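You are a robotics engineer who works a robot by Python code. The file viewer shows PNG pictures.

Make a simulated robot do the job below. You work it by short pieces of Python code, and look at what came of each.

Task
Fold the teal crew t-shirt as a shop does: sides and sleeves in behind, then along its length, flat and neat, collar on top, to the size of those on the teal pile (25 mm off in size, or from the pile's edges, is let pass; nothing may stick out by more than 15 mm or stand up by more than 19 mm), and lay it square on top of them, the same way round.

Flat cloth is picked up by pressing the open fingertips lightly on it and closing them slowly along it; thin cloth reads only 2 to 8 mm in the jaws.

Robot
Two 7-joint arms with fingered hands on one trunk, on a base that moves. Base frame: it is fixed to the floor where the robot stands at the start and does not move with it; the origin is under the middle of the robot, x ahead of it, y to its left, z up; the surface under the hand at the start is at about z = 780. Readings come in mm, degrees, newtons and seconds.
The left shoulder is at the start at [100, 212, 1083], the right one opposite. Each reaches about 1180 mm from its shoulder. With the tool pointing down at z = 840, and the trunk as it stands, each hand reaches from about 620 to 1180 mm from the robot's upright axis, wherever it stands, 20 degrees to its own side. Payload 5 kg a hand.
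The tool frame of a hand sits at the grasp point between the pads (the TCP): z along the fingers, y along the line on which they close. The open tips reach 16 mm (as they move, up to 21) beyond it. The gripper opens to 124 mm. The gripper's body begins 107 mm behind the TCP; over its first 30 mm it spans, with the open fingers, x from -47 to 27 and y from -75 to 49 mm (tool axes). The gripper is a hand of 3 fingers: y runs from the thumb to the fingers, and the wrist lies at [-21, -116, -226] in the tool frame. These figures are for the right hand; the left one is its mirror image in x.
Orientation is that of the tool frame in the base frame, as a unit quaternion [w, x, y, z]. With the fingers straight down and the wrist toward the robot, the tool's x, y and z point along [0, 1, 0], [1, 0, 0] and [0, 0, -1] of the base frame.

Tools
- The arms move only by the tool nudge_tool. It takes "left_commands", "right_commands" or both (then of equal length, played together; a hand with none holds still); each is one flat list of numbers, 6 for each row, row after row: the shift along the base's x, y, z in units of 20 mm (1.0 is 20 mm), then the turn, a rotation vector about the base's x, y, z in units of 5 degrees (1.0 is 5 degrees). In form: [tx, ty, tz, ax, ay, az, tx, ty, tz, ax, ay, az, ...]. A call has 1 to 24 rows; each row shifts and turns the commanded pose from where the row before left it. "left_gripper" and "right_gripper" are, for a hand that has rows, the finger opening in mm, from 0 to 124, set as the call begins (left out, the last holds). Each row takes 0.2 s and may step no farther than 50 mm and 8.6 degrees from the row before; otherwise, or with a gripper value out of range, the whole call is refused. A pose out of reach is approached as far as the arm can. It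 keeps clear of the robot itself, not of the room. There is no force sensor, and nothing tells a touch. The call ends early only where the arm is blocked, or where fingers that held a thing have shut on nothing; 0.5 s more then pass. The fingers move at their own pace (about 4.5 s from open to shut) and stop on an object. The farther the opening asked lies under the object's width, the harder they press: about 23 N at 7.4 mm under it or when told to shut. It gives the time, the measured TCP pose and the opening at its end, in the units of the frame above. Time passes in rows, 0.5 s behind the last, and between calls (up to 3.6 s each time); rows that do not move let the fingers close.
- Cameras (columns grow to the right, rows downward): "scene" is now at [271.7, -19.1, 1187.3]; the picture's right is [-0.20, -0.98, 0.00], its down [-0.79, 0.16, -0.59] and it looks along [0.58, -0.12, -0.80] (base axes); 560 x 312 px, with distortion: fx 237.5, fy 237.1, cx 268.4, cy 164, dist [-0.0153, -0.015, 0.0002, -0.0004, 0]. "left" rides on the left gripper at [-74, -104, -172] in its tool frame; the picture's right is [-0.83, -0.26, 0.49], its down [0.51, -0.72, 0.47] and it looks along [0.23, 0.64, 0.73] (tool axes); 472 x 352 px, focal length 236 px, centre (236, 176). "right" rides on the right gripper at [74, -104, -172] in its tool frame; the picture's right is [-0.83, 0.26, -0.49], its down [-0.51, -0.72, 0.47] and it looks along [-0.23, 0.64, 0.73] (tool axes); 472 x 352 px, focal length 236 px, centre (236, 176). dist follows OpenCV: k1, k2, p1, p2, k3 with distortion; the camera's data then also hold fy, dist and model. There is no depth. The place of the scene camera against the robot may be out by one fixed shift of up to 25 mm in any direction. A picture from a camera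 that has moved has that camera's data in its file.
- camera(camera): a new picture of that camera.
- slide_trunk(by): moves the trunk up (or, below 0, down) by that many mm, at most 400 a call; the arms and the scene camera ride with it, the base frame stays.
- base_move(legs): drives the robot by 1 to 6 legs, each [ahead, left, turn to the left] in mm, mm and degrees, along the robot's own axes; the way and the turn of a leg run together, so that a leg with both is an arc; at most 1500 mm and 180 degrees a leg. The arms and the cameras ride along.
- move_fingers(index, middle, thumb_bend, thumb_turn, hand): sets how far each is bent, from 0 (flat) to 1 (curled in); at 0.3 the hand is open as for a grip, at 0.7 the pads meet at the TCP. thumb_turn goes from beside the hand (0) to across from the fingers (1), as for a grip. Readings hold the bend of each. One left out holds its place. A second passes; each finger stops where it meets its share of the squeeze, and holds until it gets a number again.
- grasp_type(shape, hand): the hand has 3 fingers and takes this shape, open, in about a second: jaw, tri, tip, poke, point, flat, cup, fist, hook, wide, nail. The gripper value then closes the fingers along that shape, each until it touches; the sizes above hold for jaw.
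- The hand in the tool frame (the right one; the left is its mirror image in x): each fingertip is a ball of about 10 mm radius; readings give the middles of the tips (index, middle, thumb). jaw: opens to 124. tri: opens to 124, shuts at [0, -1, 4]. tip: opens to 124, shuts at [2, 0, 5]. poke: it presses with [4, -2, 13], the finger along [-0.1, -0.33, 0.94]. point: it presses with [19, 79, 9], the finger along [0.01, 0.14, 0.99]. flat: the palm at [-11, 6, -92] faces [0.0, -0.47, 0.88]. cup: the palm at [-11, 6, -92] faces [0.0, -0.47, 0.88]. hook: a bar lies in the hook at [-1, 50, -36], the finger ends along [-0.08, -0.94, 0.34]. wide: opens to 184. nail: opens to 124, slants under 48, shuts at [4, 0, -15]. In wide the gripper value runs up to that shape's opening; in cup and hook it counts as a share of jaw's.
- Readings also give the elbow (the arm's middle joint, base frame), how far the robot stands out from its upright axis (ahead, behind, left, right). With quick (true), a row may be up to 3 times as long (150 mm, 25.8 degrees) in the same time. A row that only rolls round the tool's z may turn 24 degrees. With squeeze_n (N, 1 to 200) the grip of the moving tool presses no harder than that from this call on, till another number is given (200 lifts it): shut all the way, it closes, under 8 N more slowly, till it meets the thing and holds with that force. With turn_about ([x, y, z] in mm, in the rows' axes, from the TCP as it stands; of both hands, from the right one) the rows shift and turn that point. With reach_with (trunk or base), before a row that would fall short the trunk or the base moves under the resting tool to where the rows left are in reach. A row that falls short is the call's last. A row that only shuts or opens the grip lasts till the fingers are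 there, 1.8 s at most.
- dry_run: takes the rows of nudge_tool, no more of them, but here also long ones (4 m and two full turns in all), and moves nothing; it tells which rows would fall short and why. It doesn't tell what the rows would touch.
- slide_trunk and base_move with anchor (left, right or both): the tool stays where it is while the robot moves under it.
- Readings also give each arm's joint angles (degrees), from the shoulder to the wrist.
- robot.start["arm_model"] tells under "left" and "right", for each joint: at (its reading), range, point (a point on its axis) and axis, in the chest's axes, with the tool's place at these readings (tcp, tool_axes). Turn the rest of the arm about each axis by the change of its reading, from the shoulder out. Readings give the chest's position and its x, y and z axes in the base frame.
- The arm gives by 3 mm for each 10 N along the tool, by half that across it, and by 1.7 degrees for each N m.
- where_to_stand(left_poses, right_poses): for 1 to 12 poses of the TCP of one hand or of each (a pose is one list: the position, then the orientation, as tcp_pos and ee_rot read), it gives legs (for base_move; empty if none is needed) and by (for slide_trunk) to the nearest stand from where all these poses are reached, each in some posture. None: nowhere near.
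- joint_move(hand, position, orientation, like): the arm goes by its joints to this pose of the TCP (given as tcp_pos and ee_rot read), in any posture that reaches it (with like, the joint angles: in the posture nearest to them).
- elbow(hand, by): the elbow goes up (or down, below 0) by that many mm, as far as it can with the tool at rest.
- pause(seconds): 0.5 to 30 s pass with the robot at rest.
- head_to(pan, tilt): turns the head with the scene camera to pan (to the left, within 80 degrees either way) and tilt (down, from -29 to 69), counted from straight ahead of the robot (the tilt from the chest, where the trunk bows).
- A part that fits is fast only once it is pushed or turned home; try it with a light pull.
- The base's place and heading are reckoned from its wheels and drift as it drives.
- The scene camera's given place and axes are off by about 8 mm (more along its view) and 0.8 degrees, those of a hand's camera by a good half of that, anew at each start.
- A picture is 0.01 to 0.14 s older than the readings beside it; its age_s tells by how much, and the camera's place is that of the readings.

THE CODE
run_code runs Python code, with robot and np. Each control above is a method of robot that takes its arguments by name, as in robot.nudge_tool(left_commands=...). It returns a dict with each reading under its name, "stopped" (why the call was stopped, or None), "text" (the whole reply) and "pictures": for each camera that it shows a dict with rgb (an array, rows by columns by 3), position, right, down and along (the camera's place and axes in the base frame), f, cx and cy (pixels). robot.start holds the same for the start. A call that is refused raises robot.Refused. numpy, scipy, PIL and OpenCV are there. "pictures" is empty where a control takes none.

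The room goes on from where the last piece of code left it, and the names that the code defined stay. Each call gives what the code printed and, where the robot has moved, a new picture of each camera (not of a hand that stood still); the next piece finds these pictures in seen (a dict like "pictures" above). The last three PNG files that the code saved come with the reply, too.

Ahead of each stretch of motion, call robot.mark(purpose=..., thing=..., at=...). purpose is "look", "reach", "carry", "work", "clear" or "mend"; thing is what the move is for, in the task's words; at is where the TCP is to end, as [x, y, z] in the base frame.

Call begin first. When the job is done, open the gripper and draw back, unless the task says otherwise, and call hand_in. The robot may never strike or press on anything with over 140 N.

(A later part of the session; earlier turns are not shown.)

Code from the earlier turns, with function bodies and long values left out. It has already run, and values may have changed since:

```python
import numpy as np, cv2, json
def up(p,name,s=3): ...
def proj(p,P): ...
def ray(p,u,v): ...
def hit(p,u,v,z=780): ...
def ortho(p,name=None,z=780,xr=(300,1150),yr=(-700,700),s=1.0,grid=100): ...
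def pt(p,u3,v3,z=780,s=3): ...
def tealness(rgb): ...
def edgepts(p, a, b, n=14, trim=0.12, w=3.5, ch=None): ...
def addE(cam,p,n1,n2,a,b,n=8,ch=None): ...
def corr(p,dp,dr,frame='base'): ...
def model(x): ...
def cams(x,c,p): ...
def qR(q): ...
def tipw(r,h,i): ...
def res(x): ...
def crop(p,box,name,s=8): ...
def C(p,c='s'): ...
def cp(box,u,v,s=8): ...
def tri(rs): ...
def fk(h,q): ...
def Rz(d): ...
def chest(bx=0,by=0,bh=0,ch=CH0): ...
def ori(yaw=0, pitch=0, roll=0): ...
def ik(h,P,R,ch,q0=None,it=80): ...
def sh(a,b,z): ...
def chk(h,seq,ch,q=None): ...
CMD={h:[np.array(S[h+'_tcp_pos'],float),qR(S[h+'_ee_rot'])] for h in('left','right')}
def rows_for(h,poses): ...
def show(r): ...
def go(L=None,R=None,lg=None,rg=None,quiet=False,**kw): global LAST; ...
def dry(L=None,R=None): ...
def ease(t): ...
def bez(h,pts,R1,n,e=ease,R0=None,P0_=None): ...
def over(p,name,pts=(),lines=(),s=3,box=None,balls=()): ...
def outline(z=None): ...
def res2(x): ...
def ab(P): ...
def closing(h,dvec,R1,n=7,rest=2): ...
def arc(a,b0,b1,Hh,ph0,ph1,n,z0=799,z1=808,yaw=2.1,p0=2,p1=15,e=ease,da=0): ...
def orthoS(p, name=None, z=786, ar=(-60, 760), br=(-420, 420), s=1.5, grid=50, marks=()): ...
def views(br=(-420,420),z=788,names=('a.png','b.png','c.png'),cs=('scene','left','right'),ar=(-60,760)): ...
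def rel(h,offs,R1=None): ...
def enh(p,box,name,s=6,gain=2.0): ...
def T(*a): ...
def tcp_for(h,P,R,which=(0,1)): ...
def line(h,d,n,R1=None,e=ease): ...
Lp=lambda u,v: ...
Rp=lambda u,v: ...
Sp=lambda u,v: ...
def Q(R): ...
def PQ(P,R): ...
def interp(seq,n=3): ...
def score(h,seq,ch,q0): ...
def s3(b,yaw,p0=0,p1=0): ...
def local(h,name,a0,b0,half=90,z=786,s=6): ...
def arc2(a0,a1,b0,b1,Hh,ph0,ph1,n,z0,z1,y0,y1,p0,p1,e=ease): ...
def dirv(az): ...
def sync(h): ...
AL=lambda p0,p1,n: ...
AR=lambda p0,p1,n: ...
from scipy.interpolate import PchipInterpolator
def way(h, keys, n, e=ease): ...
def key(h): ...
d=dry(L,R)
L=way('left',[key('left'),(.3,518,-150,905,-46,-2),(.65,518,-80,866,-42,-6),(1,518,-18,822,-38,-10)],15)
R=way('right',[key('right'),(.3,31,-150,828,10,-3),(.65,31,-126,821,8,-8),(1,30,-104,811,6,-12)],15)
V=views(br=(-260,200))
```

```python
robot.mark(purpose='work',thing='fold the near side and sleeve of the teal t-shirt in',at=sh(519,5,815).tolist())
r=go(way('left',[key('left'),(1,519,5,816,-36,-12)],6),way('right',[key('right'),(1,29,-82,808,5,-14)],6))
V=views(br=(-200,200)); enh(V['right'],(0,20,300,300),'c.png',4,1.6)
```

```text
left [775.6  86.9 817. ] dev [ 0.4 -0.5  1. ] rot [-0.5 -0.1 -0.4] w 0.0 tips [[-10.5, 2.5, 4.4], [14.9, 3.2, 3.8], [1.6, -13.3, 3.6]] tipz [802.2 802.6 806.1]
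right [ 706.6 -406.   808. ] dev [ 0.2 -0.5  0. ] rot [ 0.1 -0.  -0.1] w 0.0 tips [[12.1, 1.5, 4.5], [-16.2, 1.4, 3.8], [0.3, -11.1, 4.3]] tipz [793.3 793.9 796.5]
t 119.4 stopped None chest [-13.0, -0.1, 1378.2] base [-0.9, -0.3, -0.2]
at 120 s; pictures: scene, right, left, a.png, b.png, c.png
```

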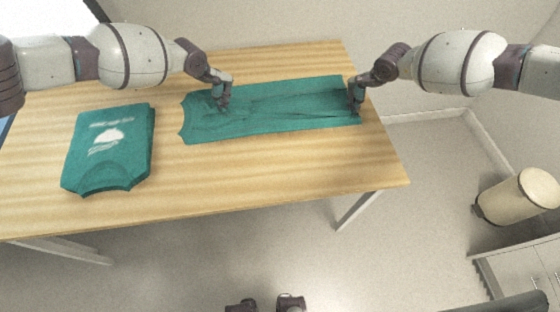

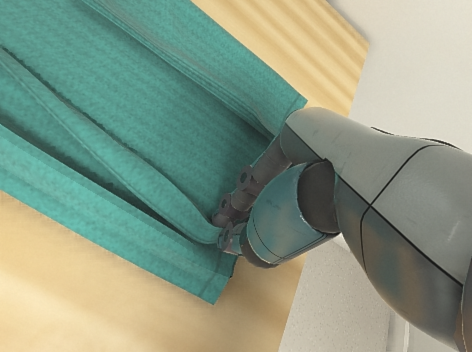

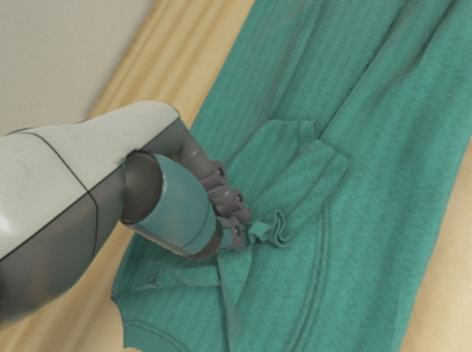

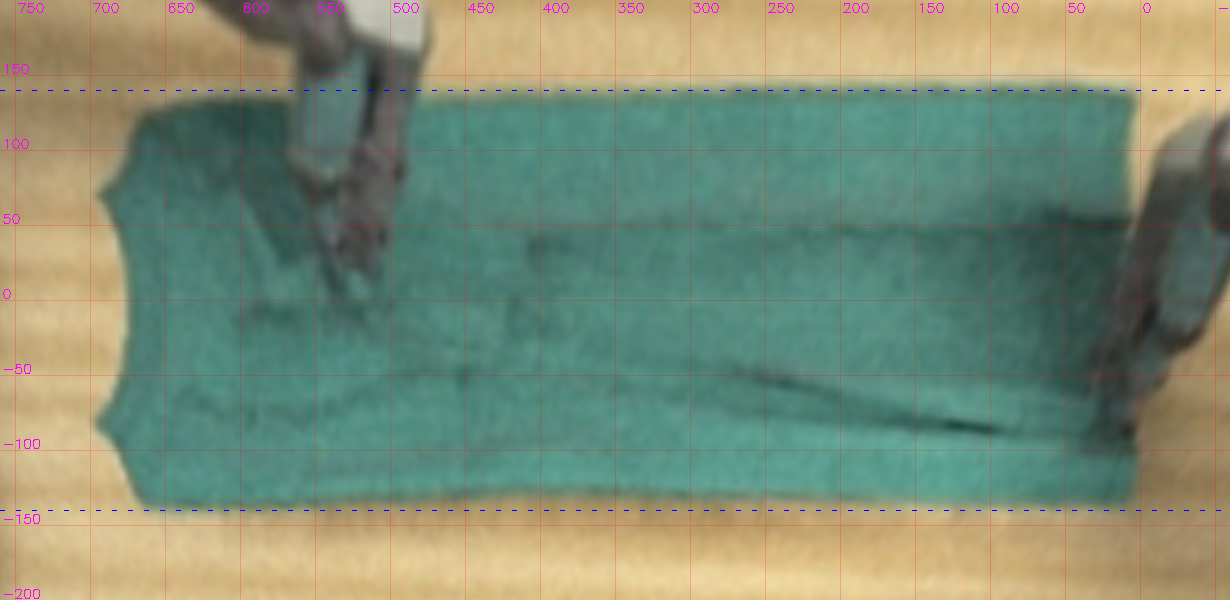

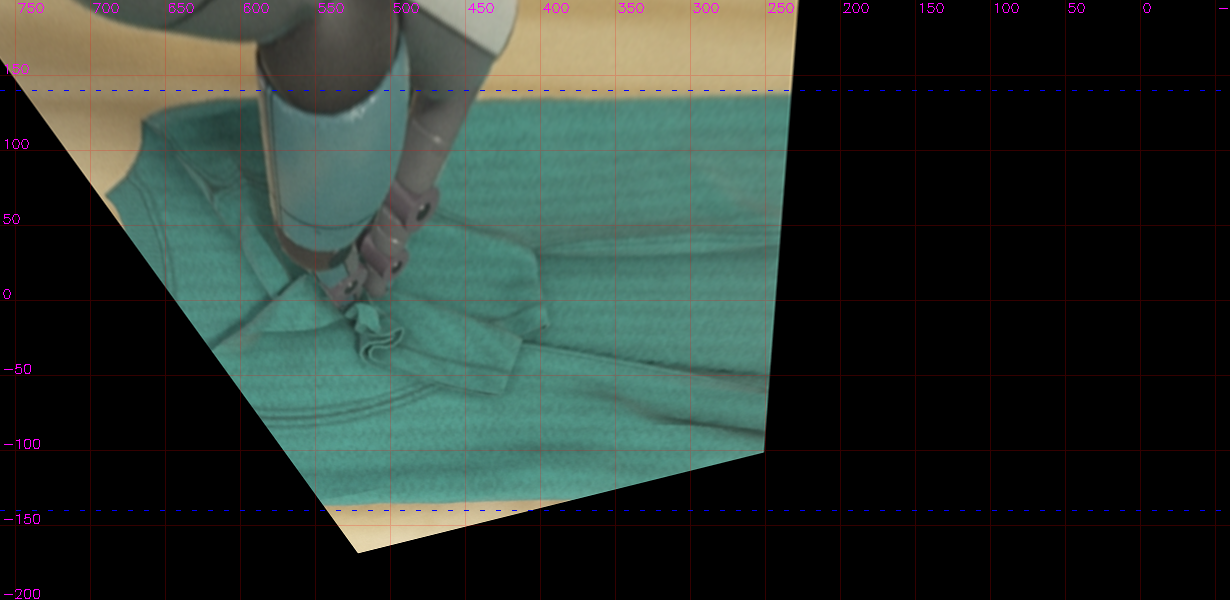

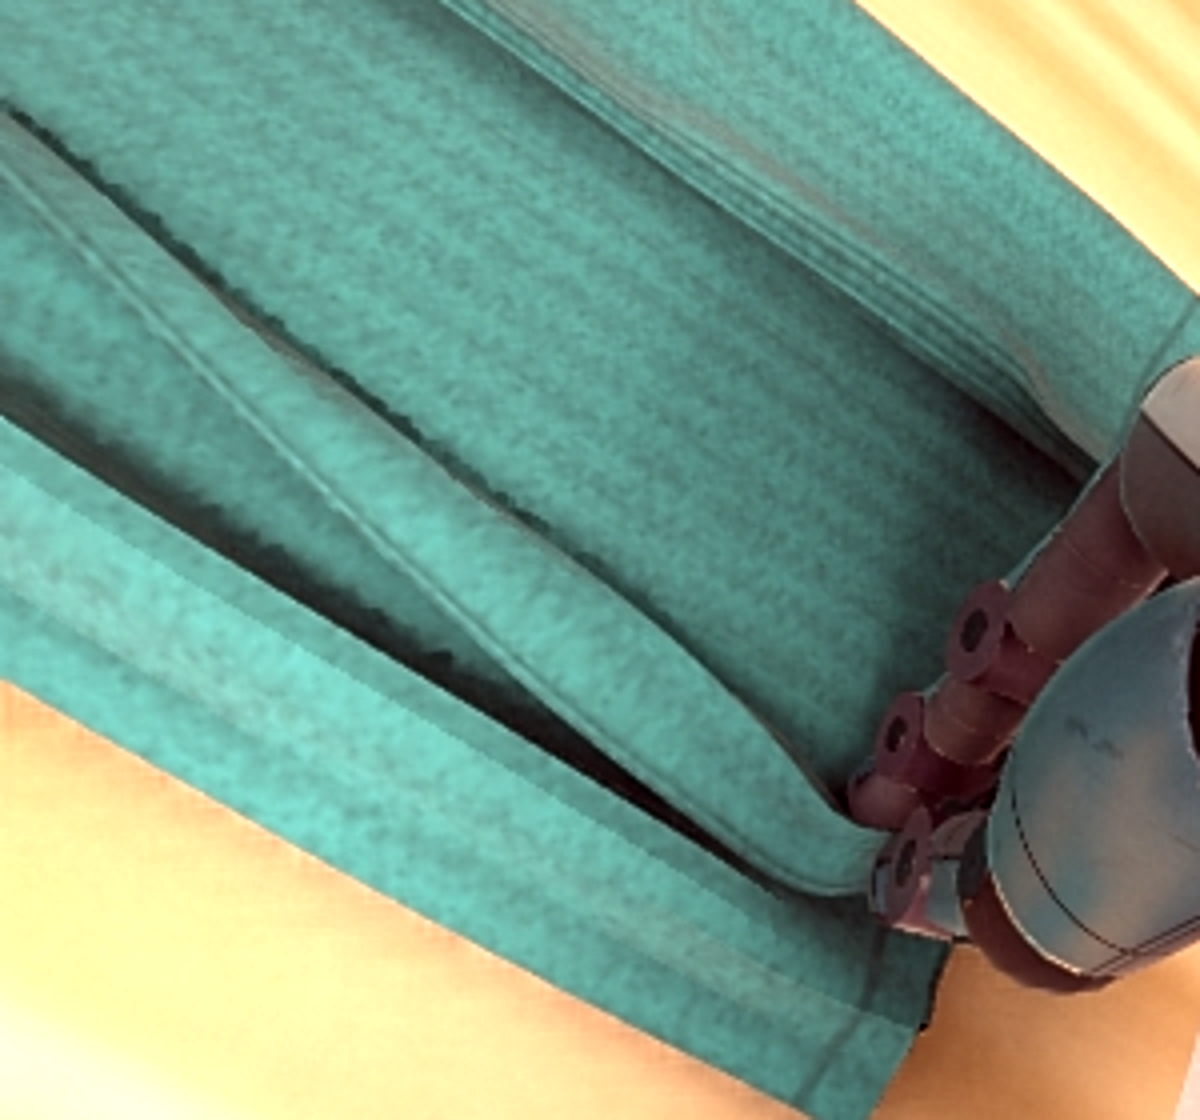

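```python
robot.mark(purpose='clear',thing='near side of the teal t-shirt',at=sh(530,0,860).tolist())
L=rel('left',[(0,0,0),(0,0,0),(0,0,0),(0,0,2),(0,0,8),(2,0,20),(6,0,34),(10,0,45),(12,0,50)],ori(-22,-8))
R=rel('right',[(0,0,0),(0,3,0),(0,6,0),(0,8,2),(0,9,8),(0,9,20),(0,9,34),(0,9,45),(0,9,50)],ori(2,-8))
r=go(L,R,24,24)
V=views(br=(-200,200)); enh(V['right'],(0,60,300,340),'c.png',4,1.6); enh(V['left'],(170,110,420,340),'b.png',5,1.6)
```

```text
left [775.7  99.4 867.3] dev [0.9 0.  1.3] rot [-0.1 -0.1 -0.1] w 25.7 tips [[-7.8, 22.2, 4.0], [15.8, 21.8, 4.3], [0.7, -23.6, 3.2]] tipz [850.3 850.  857.4]
right [ 716.3 -405.6  858.8] dev [ 0.9 -0.5  0.8] rot [0.2 0.1 0.2] w 24.7 tips [[8.1, 21.6, 4.5], [-16.2, 21.8, 4.8], [-0.4, -23.2, 4.7]] tipz [841.3 840.9 847.4]
t 121.9 stopped None chest [-13.0, -0.1, 1378.4] base [-0.9, -0.3, -0.2]
at 122 s; pictures: scene, right, left, a.png, c.png, b.png
```

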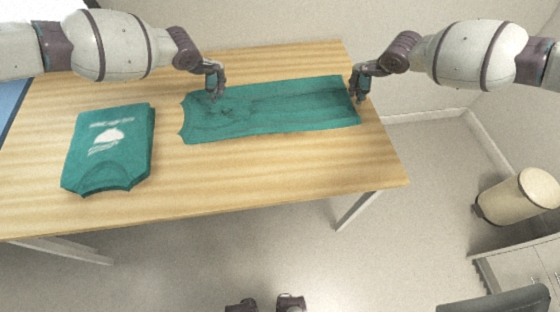

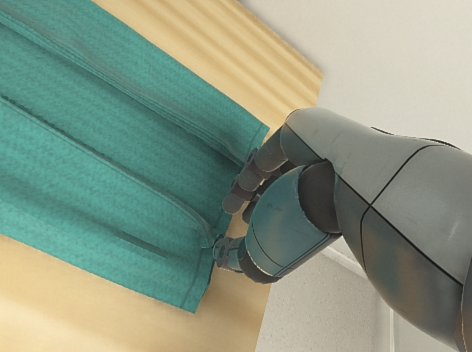

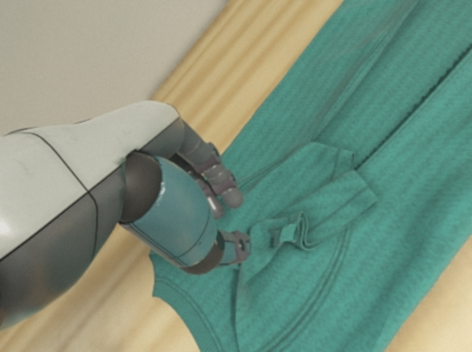

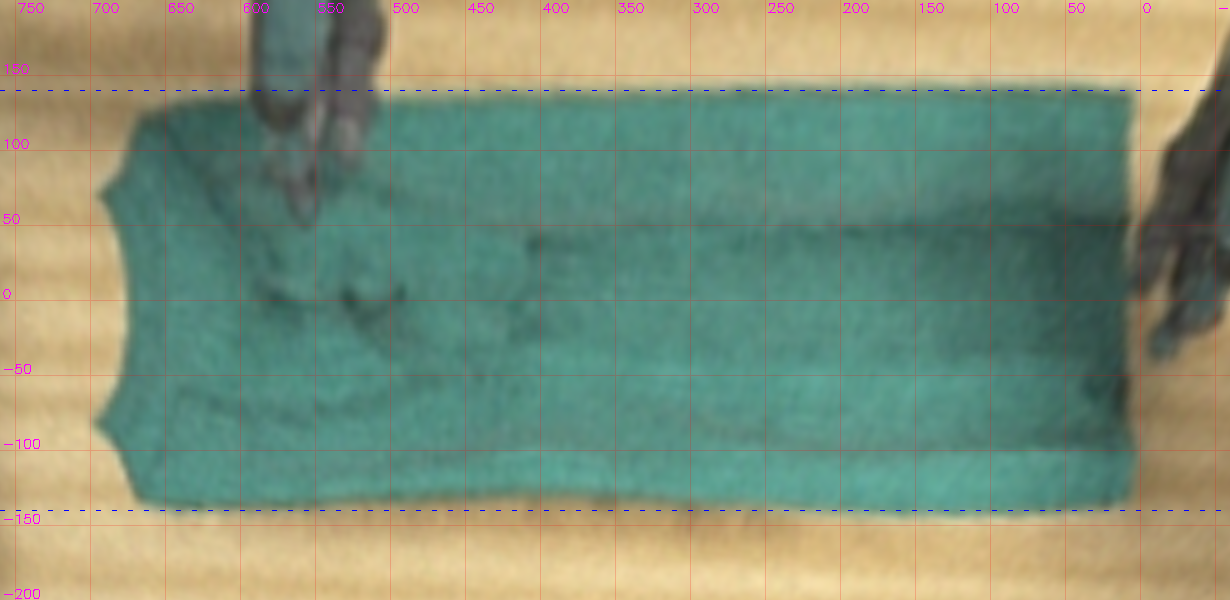

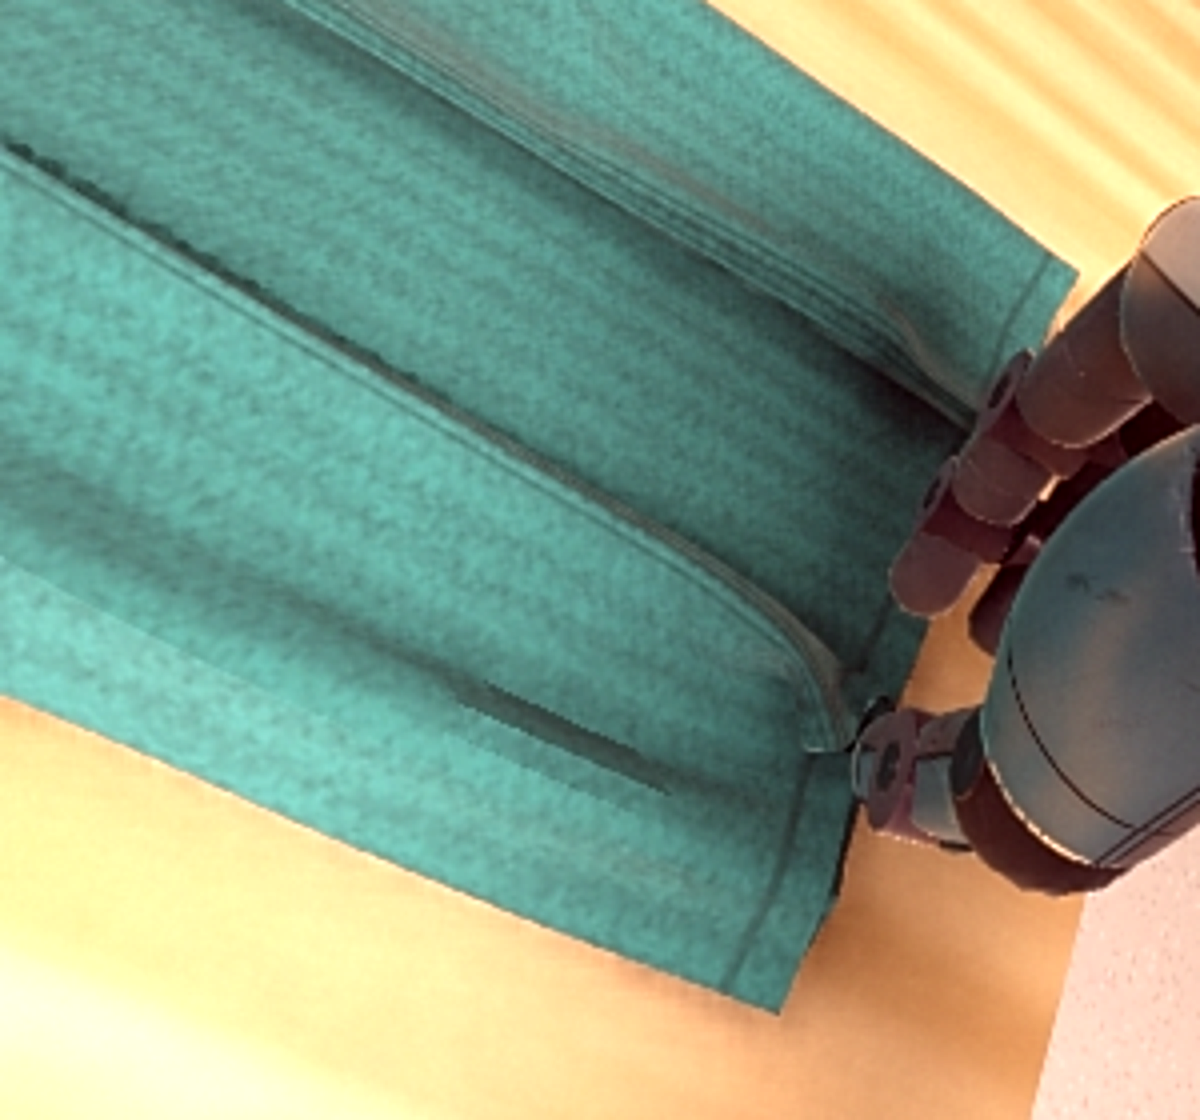

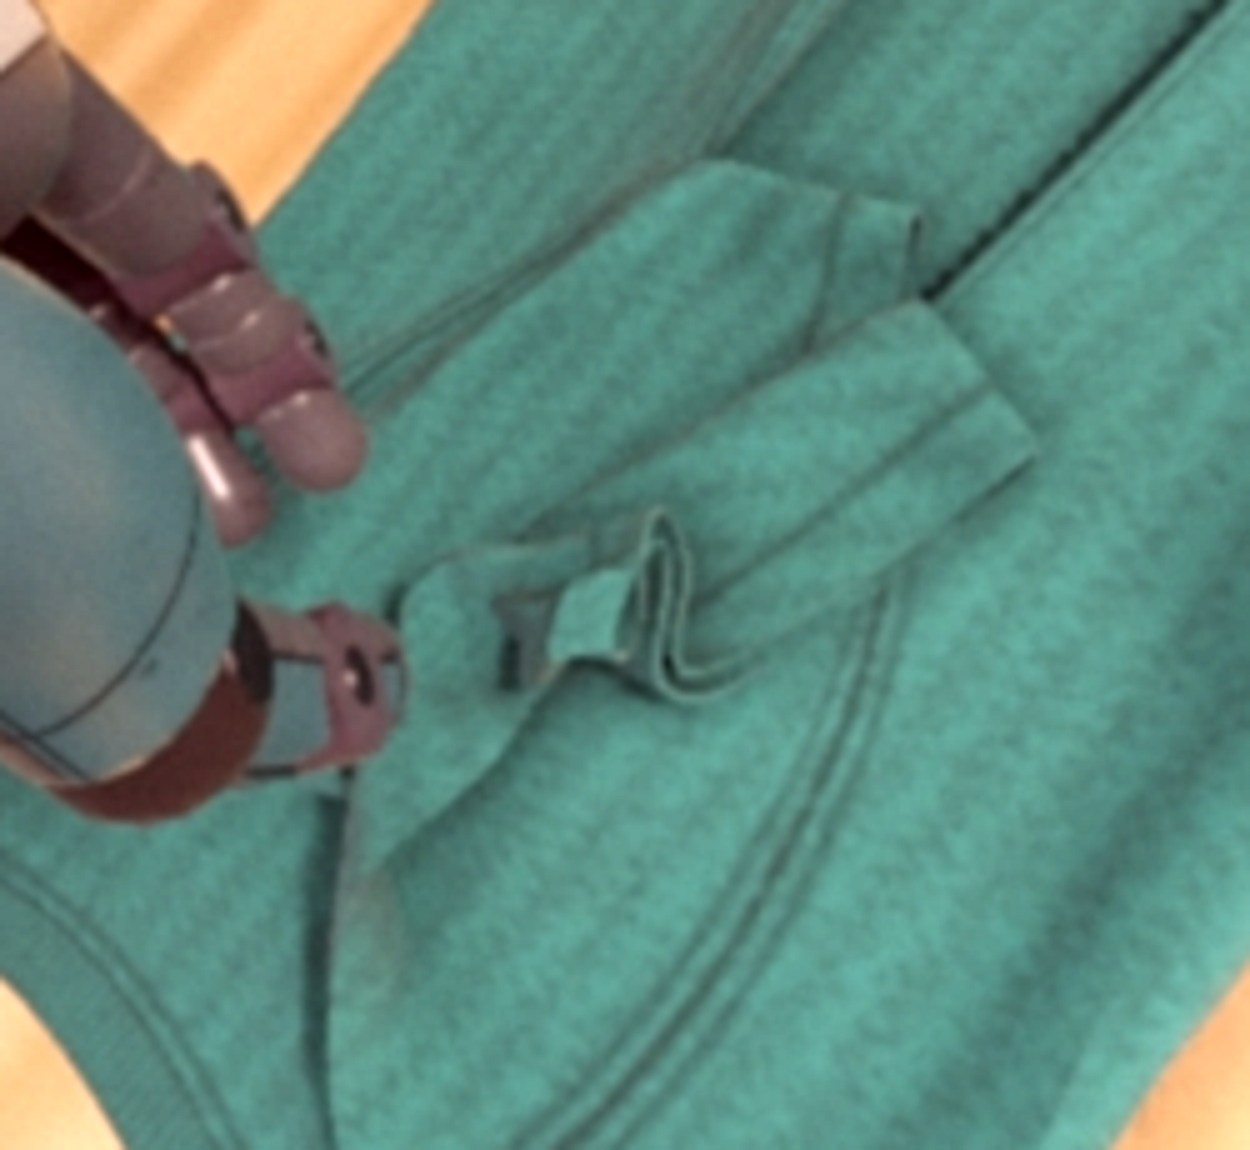

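```python
V4=dict(V)
Lp=lambda u,v:(V4['left'],cp((170,110),u,v,5))
print(np.r_[ab(V4['left']['position']),V4['left']['position'][2]])
for z in (793,803,813,823): print(z,[ab(hit(p,*uv,z)) for p,uv in [Lp(660,510),Lp(690,697),Lp(620,655),Lp(555,660),Lp(590,572),Lp(440,560),Lp(1035,450),Lp(920,297)]])
enh(V4['scene'],(195,85,255,135),'a.png',20,1.8)
```

```text
[ 497.6  -98.7 1051. ]
793 [array([482.8, -15. ]), array([509.7, -44. ]), array([512.6, -27.9]), array([522.7, -17.8]), array([503.1, -11.6]), array([523.4,  18. ]), array([429.4, -64.8]), array([413.5, -29.6])]
803 [array([483.4, -18.3]), array([509.3, -46.2]), array([512. , -30.6]), array([521.7, -20.9]), array([502.9, -15. ]), array([522.4,  13.5]), array([432. , -66.1]), array([416.7, -32.3])]
813 [array([484. , -21.5]), array([508.8, -48.3]), array([511.5, -33.4]), array([520.8, -24.1]), array([502.7, -18.3]), array([521.4,   8.9]), array([434.7, -67.4]), array([420., -35.])]
823 [array([484.5, -24.8]), array([508.3, -50.4]), array([510.9, -36.1]), array([519.8, -27.2]), array([502.4, -21.7]), array([520.4,   4.4]), array([437.3, -68.7]), array([423.3, -37.6])]
at 122 s; pictures: a.png
```

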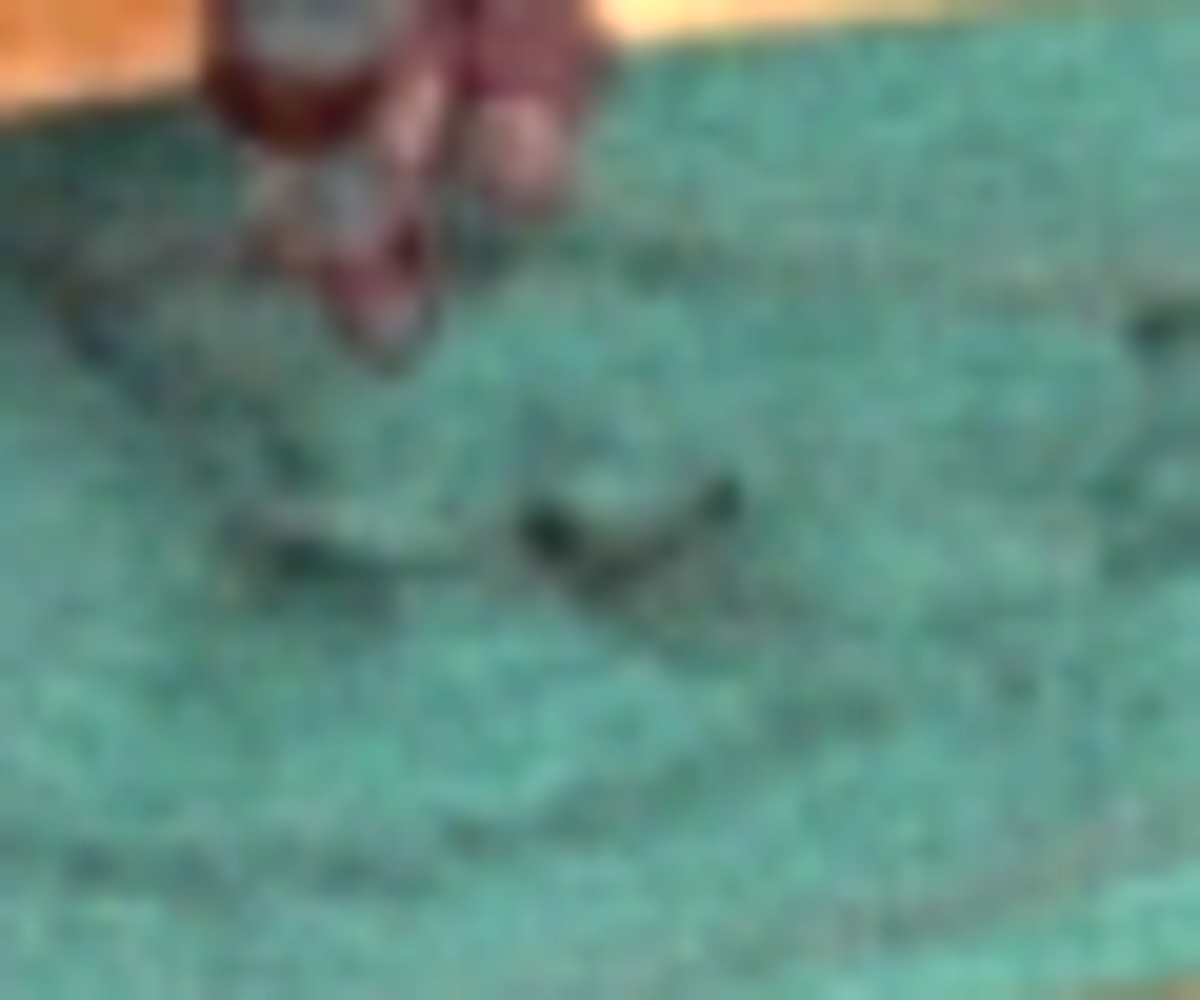

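```python
g=sh(516,-24,813)
robot.mark(purpose='mend',thing='turned-back near cuff of the teal t-shirt',at=sh(527,84,818).tolist())
r=go(bez('left',[g+[0,0,35],g],ori(-12,0),7),None)
p=robot.camera(camera='left')['pictures']['left']; enh(p,(170,140,370,320),'a.png',5,1.5)
r=go(closing('left',[0,0,0],ori(-12,0),3,3),None,0,None)
r=go(way('left',[key('left'),(.45,519,-2,842,-10,-3),(1,522,32,846,-8,-7)],7),None)
p=robot.camera(camera='left')['pictures']['left']; enh(p,(150,110,420,340),'b.png',4,1.5)
```

```text
left [747.7  82.9 814.1] dev [ 1.3 -0.4  1.1] rot [-0.2 -0.3 -0.1] w 25.7 tips [[-7.8, 22.2, 4.0], [15.8, 21.8, 4.3], [0.7, -23.6, 3.2]] tipz [800.2 799.9 800.8]
right [ 715.7 -405.5  858.1] dev [ 0.3 -0.4  0.1] rot [0.1 0.2 0.2] w 24.7 tips [[8.1, 21.6, 4.5], [-16.2, 21.8, 4.8], [-0.4, -23.2, 4.7]] tipz [840.6 840.2 846.8]
t 123.8 stopped None chest [-12.8, -0.1, 1378.2] base [-0.9, -0.3, -0.2]
left [747.6  82.9 814.1] dev [ 1.2 -0.4  1.1] rot [-0.2 -0.3 -0.1] w 0.0 tips [[-11.6, 7.7, 5.9], [15.3, 1.0, 3.5], [-2.3, -6.9, 4.6]] tipz [798.3 800.6 799.5]
right [ 715.7 -405.5  857.9] dev [ 0.3 -0.4 -0.1] rot [0.1 0.2 0.2] w 24.7 tips [[8.1, 21.6, 4.5], [-16.2, 21.8, 4.8], [-0.4, -23.2, 4.7]] tipz [840.4 840.  846.6]
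t 127.2 stopped None chest [-12.7, -0.1, 1378.1] base [-0.9, -0.3, -0.2]
left [803.3  91.4 847. ] dev [ 1.2 -0.   1. ] rot [-0.1  0.1 -0.4] w 0.0 tips [[-10.7, 9.2, 6.7], [14.9, -2.2, 2.6], [-3.9, -6.6, 4.4]] tipz [829.2 834.7 833.5]
right [ 715.8 -405.4  857.9] dev [ 0.4 -0.3 -0.1] rot [0.1 0.2 0.2] w 24.7 tips [[8.1, 21.6, 4.5], [-16.2, 21.8, 4.8], [-0.4, -23.2, 4.7]] tipz [840.4 840.  846.6]
t 129.3 stopped None chest [-12.7, -0.1, 1378.3] base [-0.9, -0.3, -0.2]
at 130 s; pictures: scene, left, a.png, b.png
```

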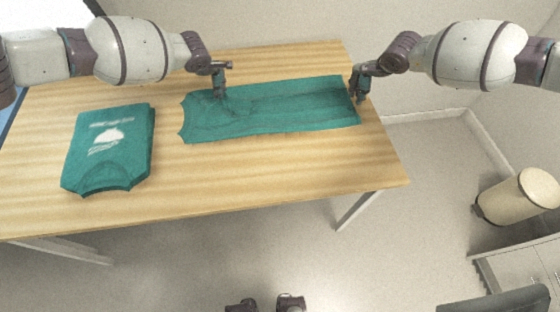

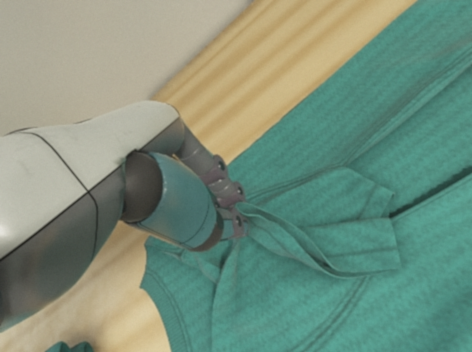

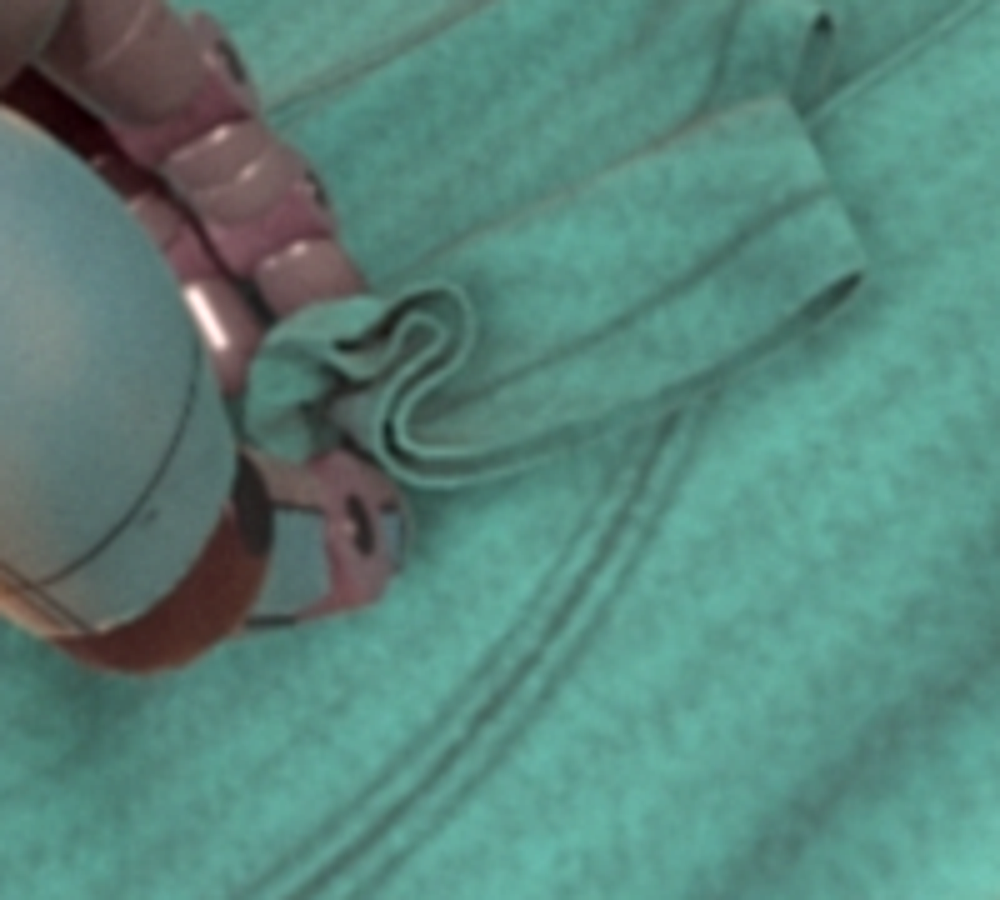

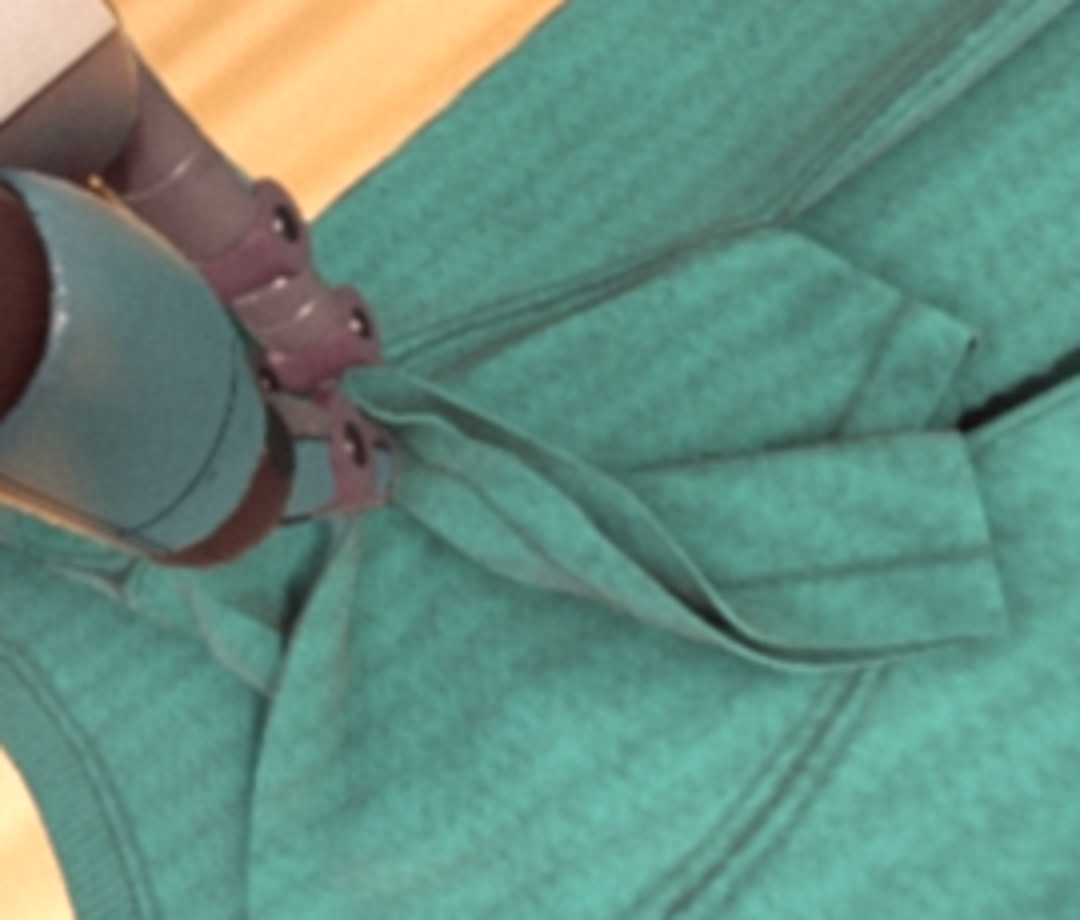

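```python
r=go(way('left',[key('left'),(.5,525,52,832,-6,-12),(1,528,68,817,-4,-18)],6),None)
V=views(br=(-200,200)); enh(V['left'],(150,100,450,350),'c.png',4,1.6)
```

```text
left [838.2  97.7 817.8] dev [ 0.3 -1.   0.8] rot [-0.5  0.1 -0. ] w 0.0 tips [[-11.7, 8.8, 7.4], [14.9, -2.2, 2.6], [-3.4, -6.1, 3.6]] tipz [798.1 805.9 806.3]
right [ 715.7 -405.3  858.2] dev [ 0.3 -0.2  0.2] rot [0.1 0.2 0.2] w 24.7 tips [[8.1, 21.6, 4.5], [-16.2, 21.8, 4.8], [-0.4, -23.2, 4.7]] tipz [840.7 840.3 846.9]
t 131.8 stopped None chest [-13.1, 0.1, 1378.4] base [-0.9, -0.3, -0.2]
at 132 s; pictures: scene, left, a.png, b.png, c.png
```

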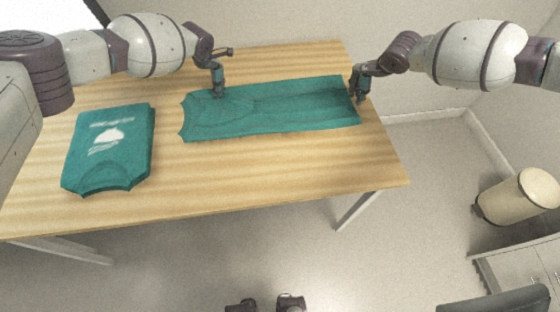

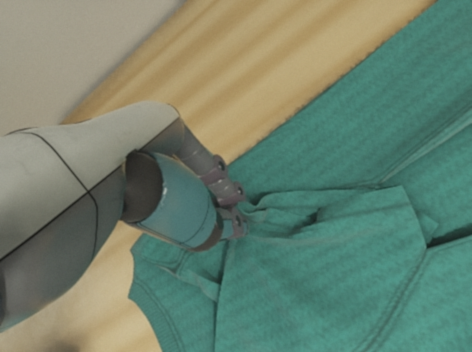

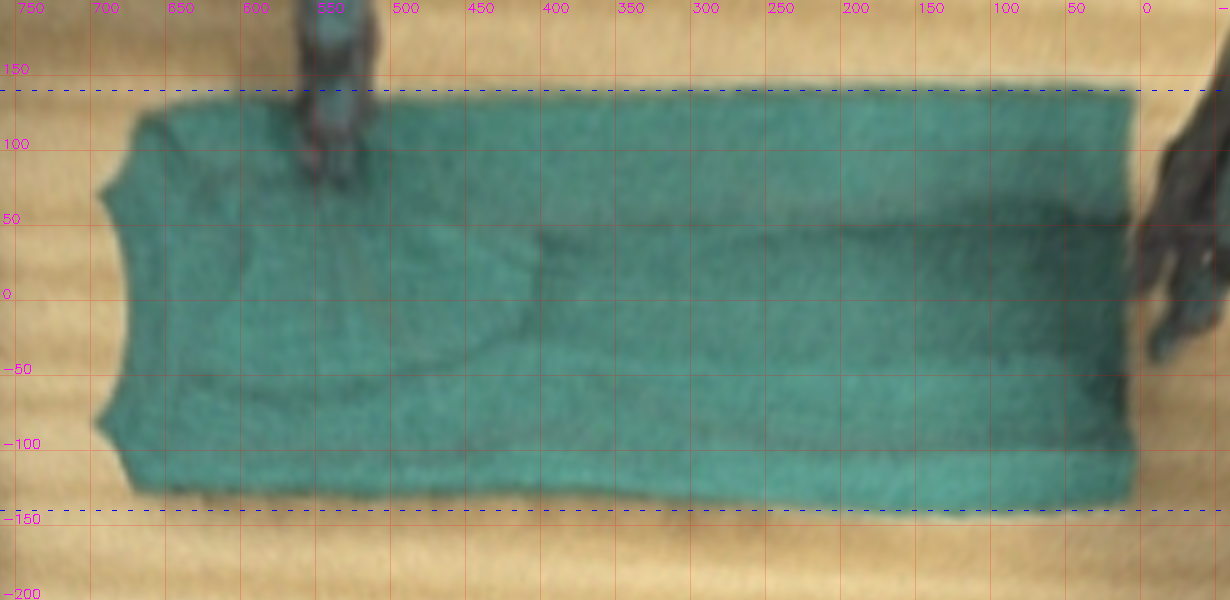

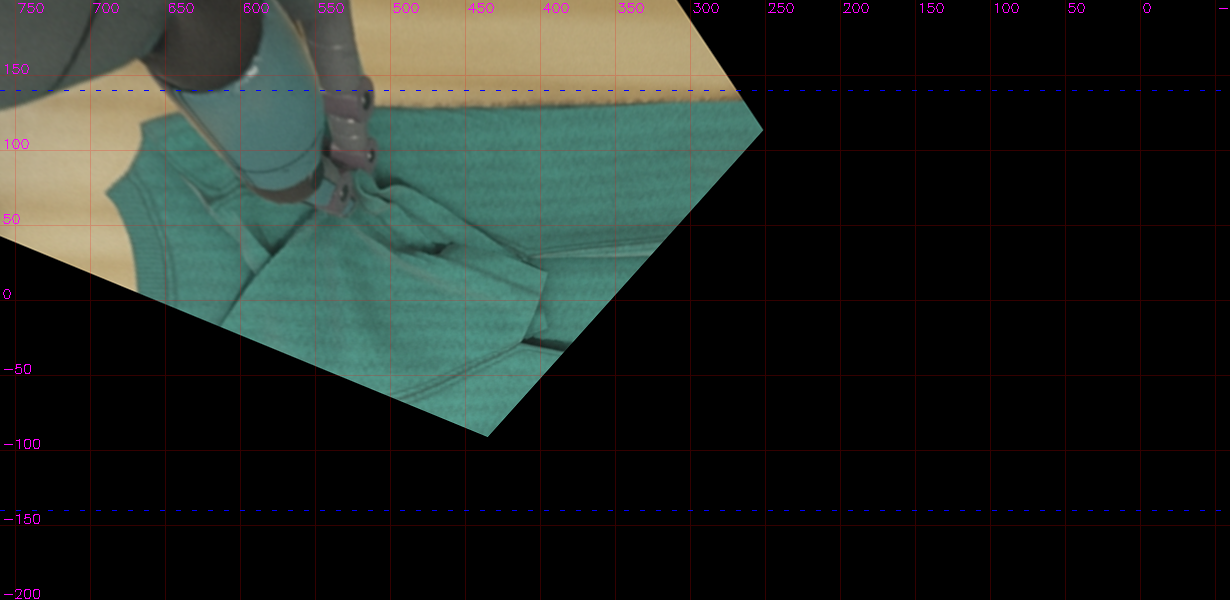

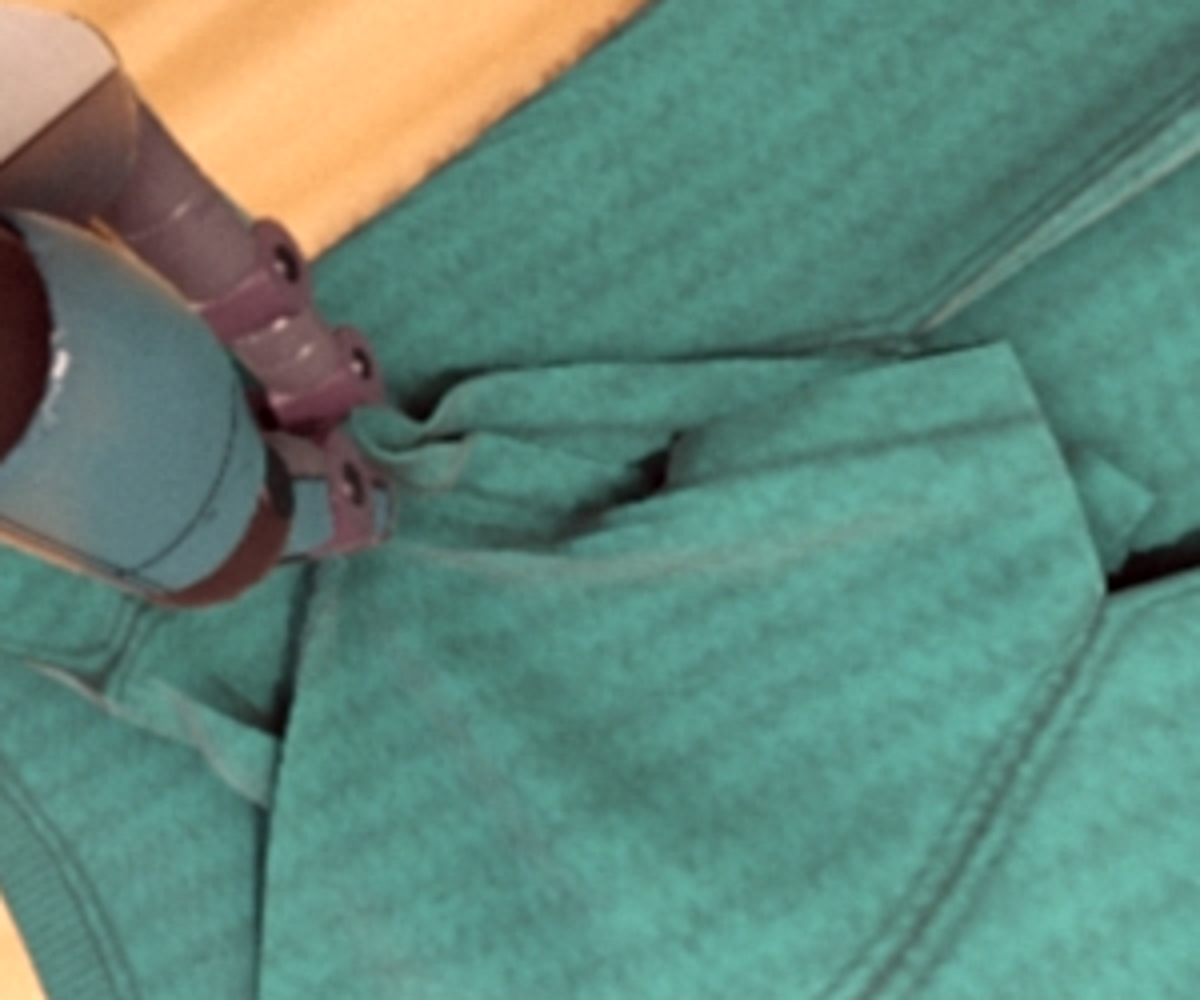

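```python
robot.mark(purpose='clear',thing='near sleeve of the teal t-shirt',at=sh(560,20,880).tolist())
L=rel('left',[(0,0,0),(0,2,0),(0,5,1),(0,9,3),(0,13,9),(0,15,22)])
L+=bez('left',[L[-1][0]+[0,0,50],sh(570,10,885)],ori(0,-6),7,R0=L[-1][1],P0_=L[-1][0],e=lambda t:np.sin(t*np.pi/2))
r=go(L,None,26,None)
V=views(br=(-200,200)); ps5=V['scene']
ortho(ps5,'c.png',z=812,xr=(400,900),yr=(280,740),s=2.4,grid=50);
```

```text
left [778.7 137.7 884.6] dev [ 0.3 -0.9 -0.4] rot [-0.3  0.  -0.3] w 25.9 tips [[-7.5, 21.8, 4.3], [14.7, 22.6, 5.2], [0.0, -24.1, 4.3]] tipz [868.1 867.  872.8]
right [ 715.7 -405.5  857.6] dev [ 0.3 -0.4 -0.4] rot [0.1 0.4 0.2] w 24.7 tips [[8.1, 21.6, 4.5], [-16.2, 21.8, 4.8], [-0.4, -23.2, 4.7]] tipz [840.  839.7 846.3]
t 135.7 stopped None chest [-12.6, -0.1, 1378.0] base [-0.9, -0.3, -0.2]
at 136 s; pictures: scene, left, a.png, b.png, c.png
```

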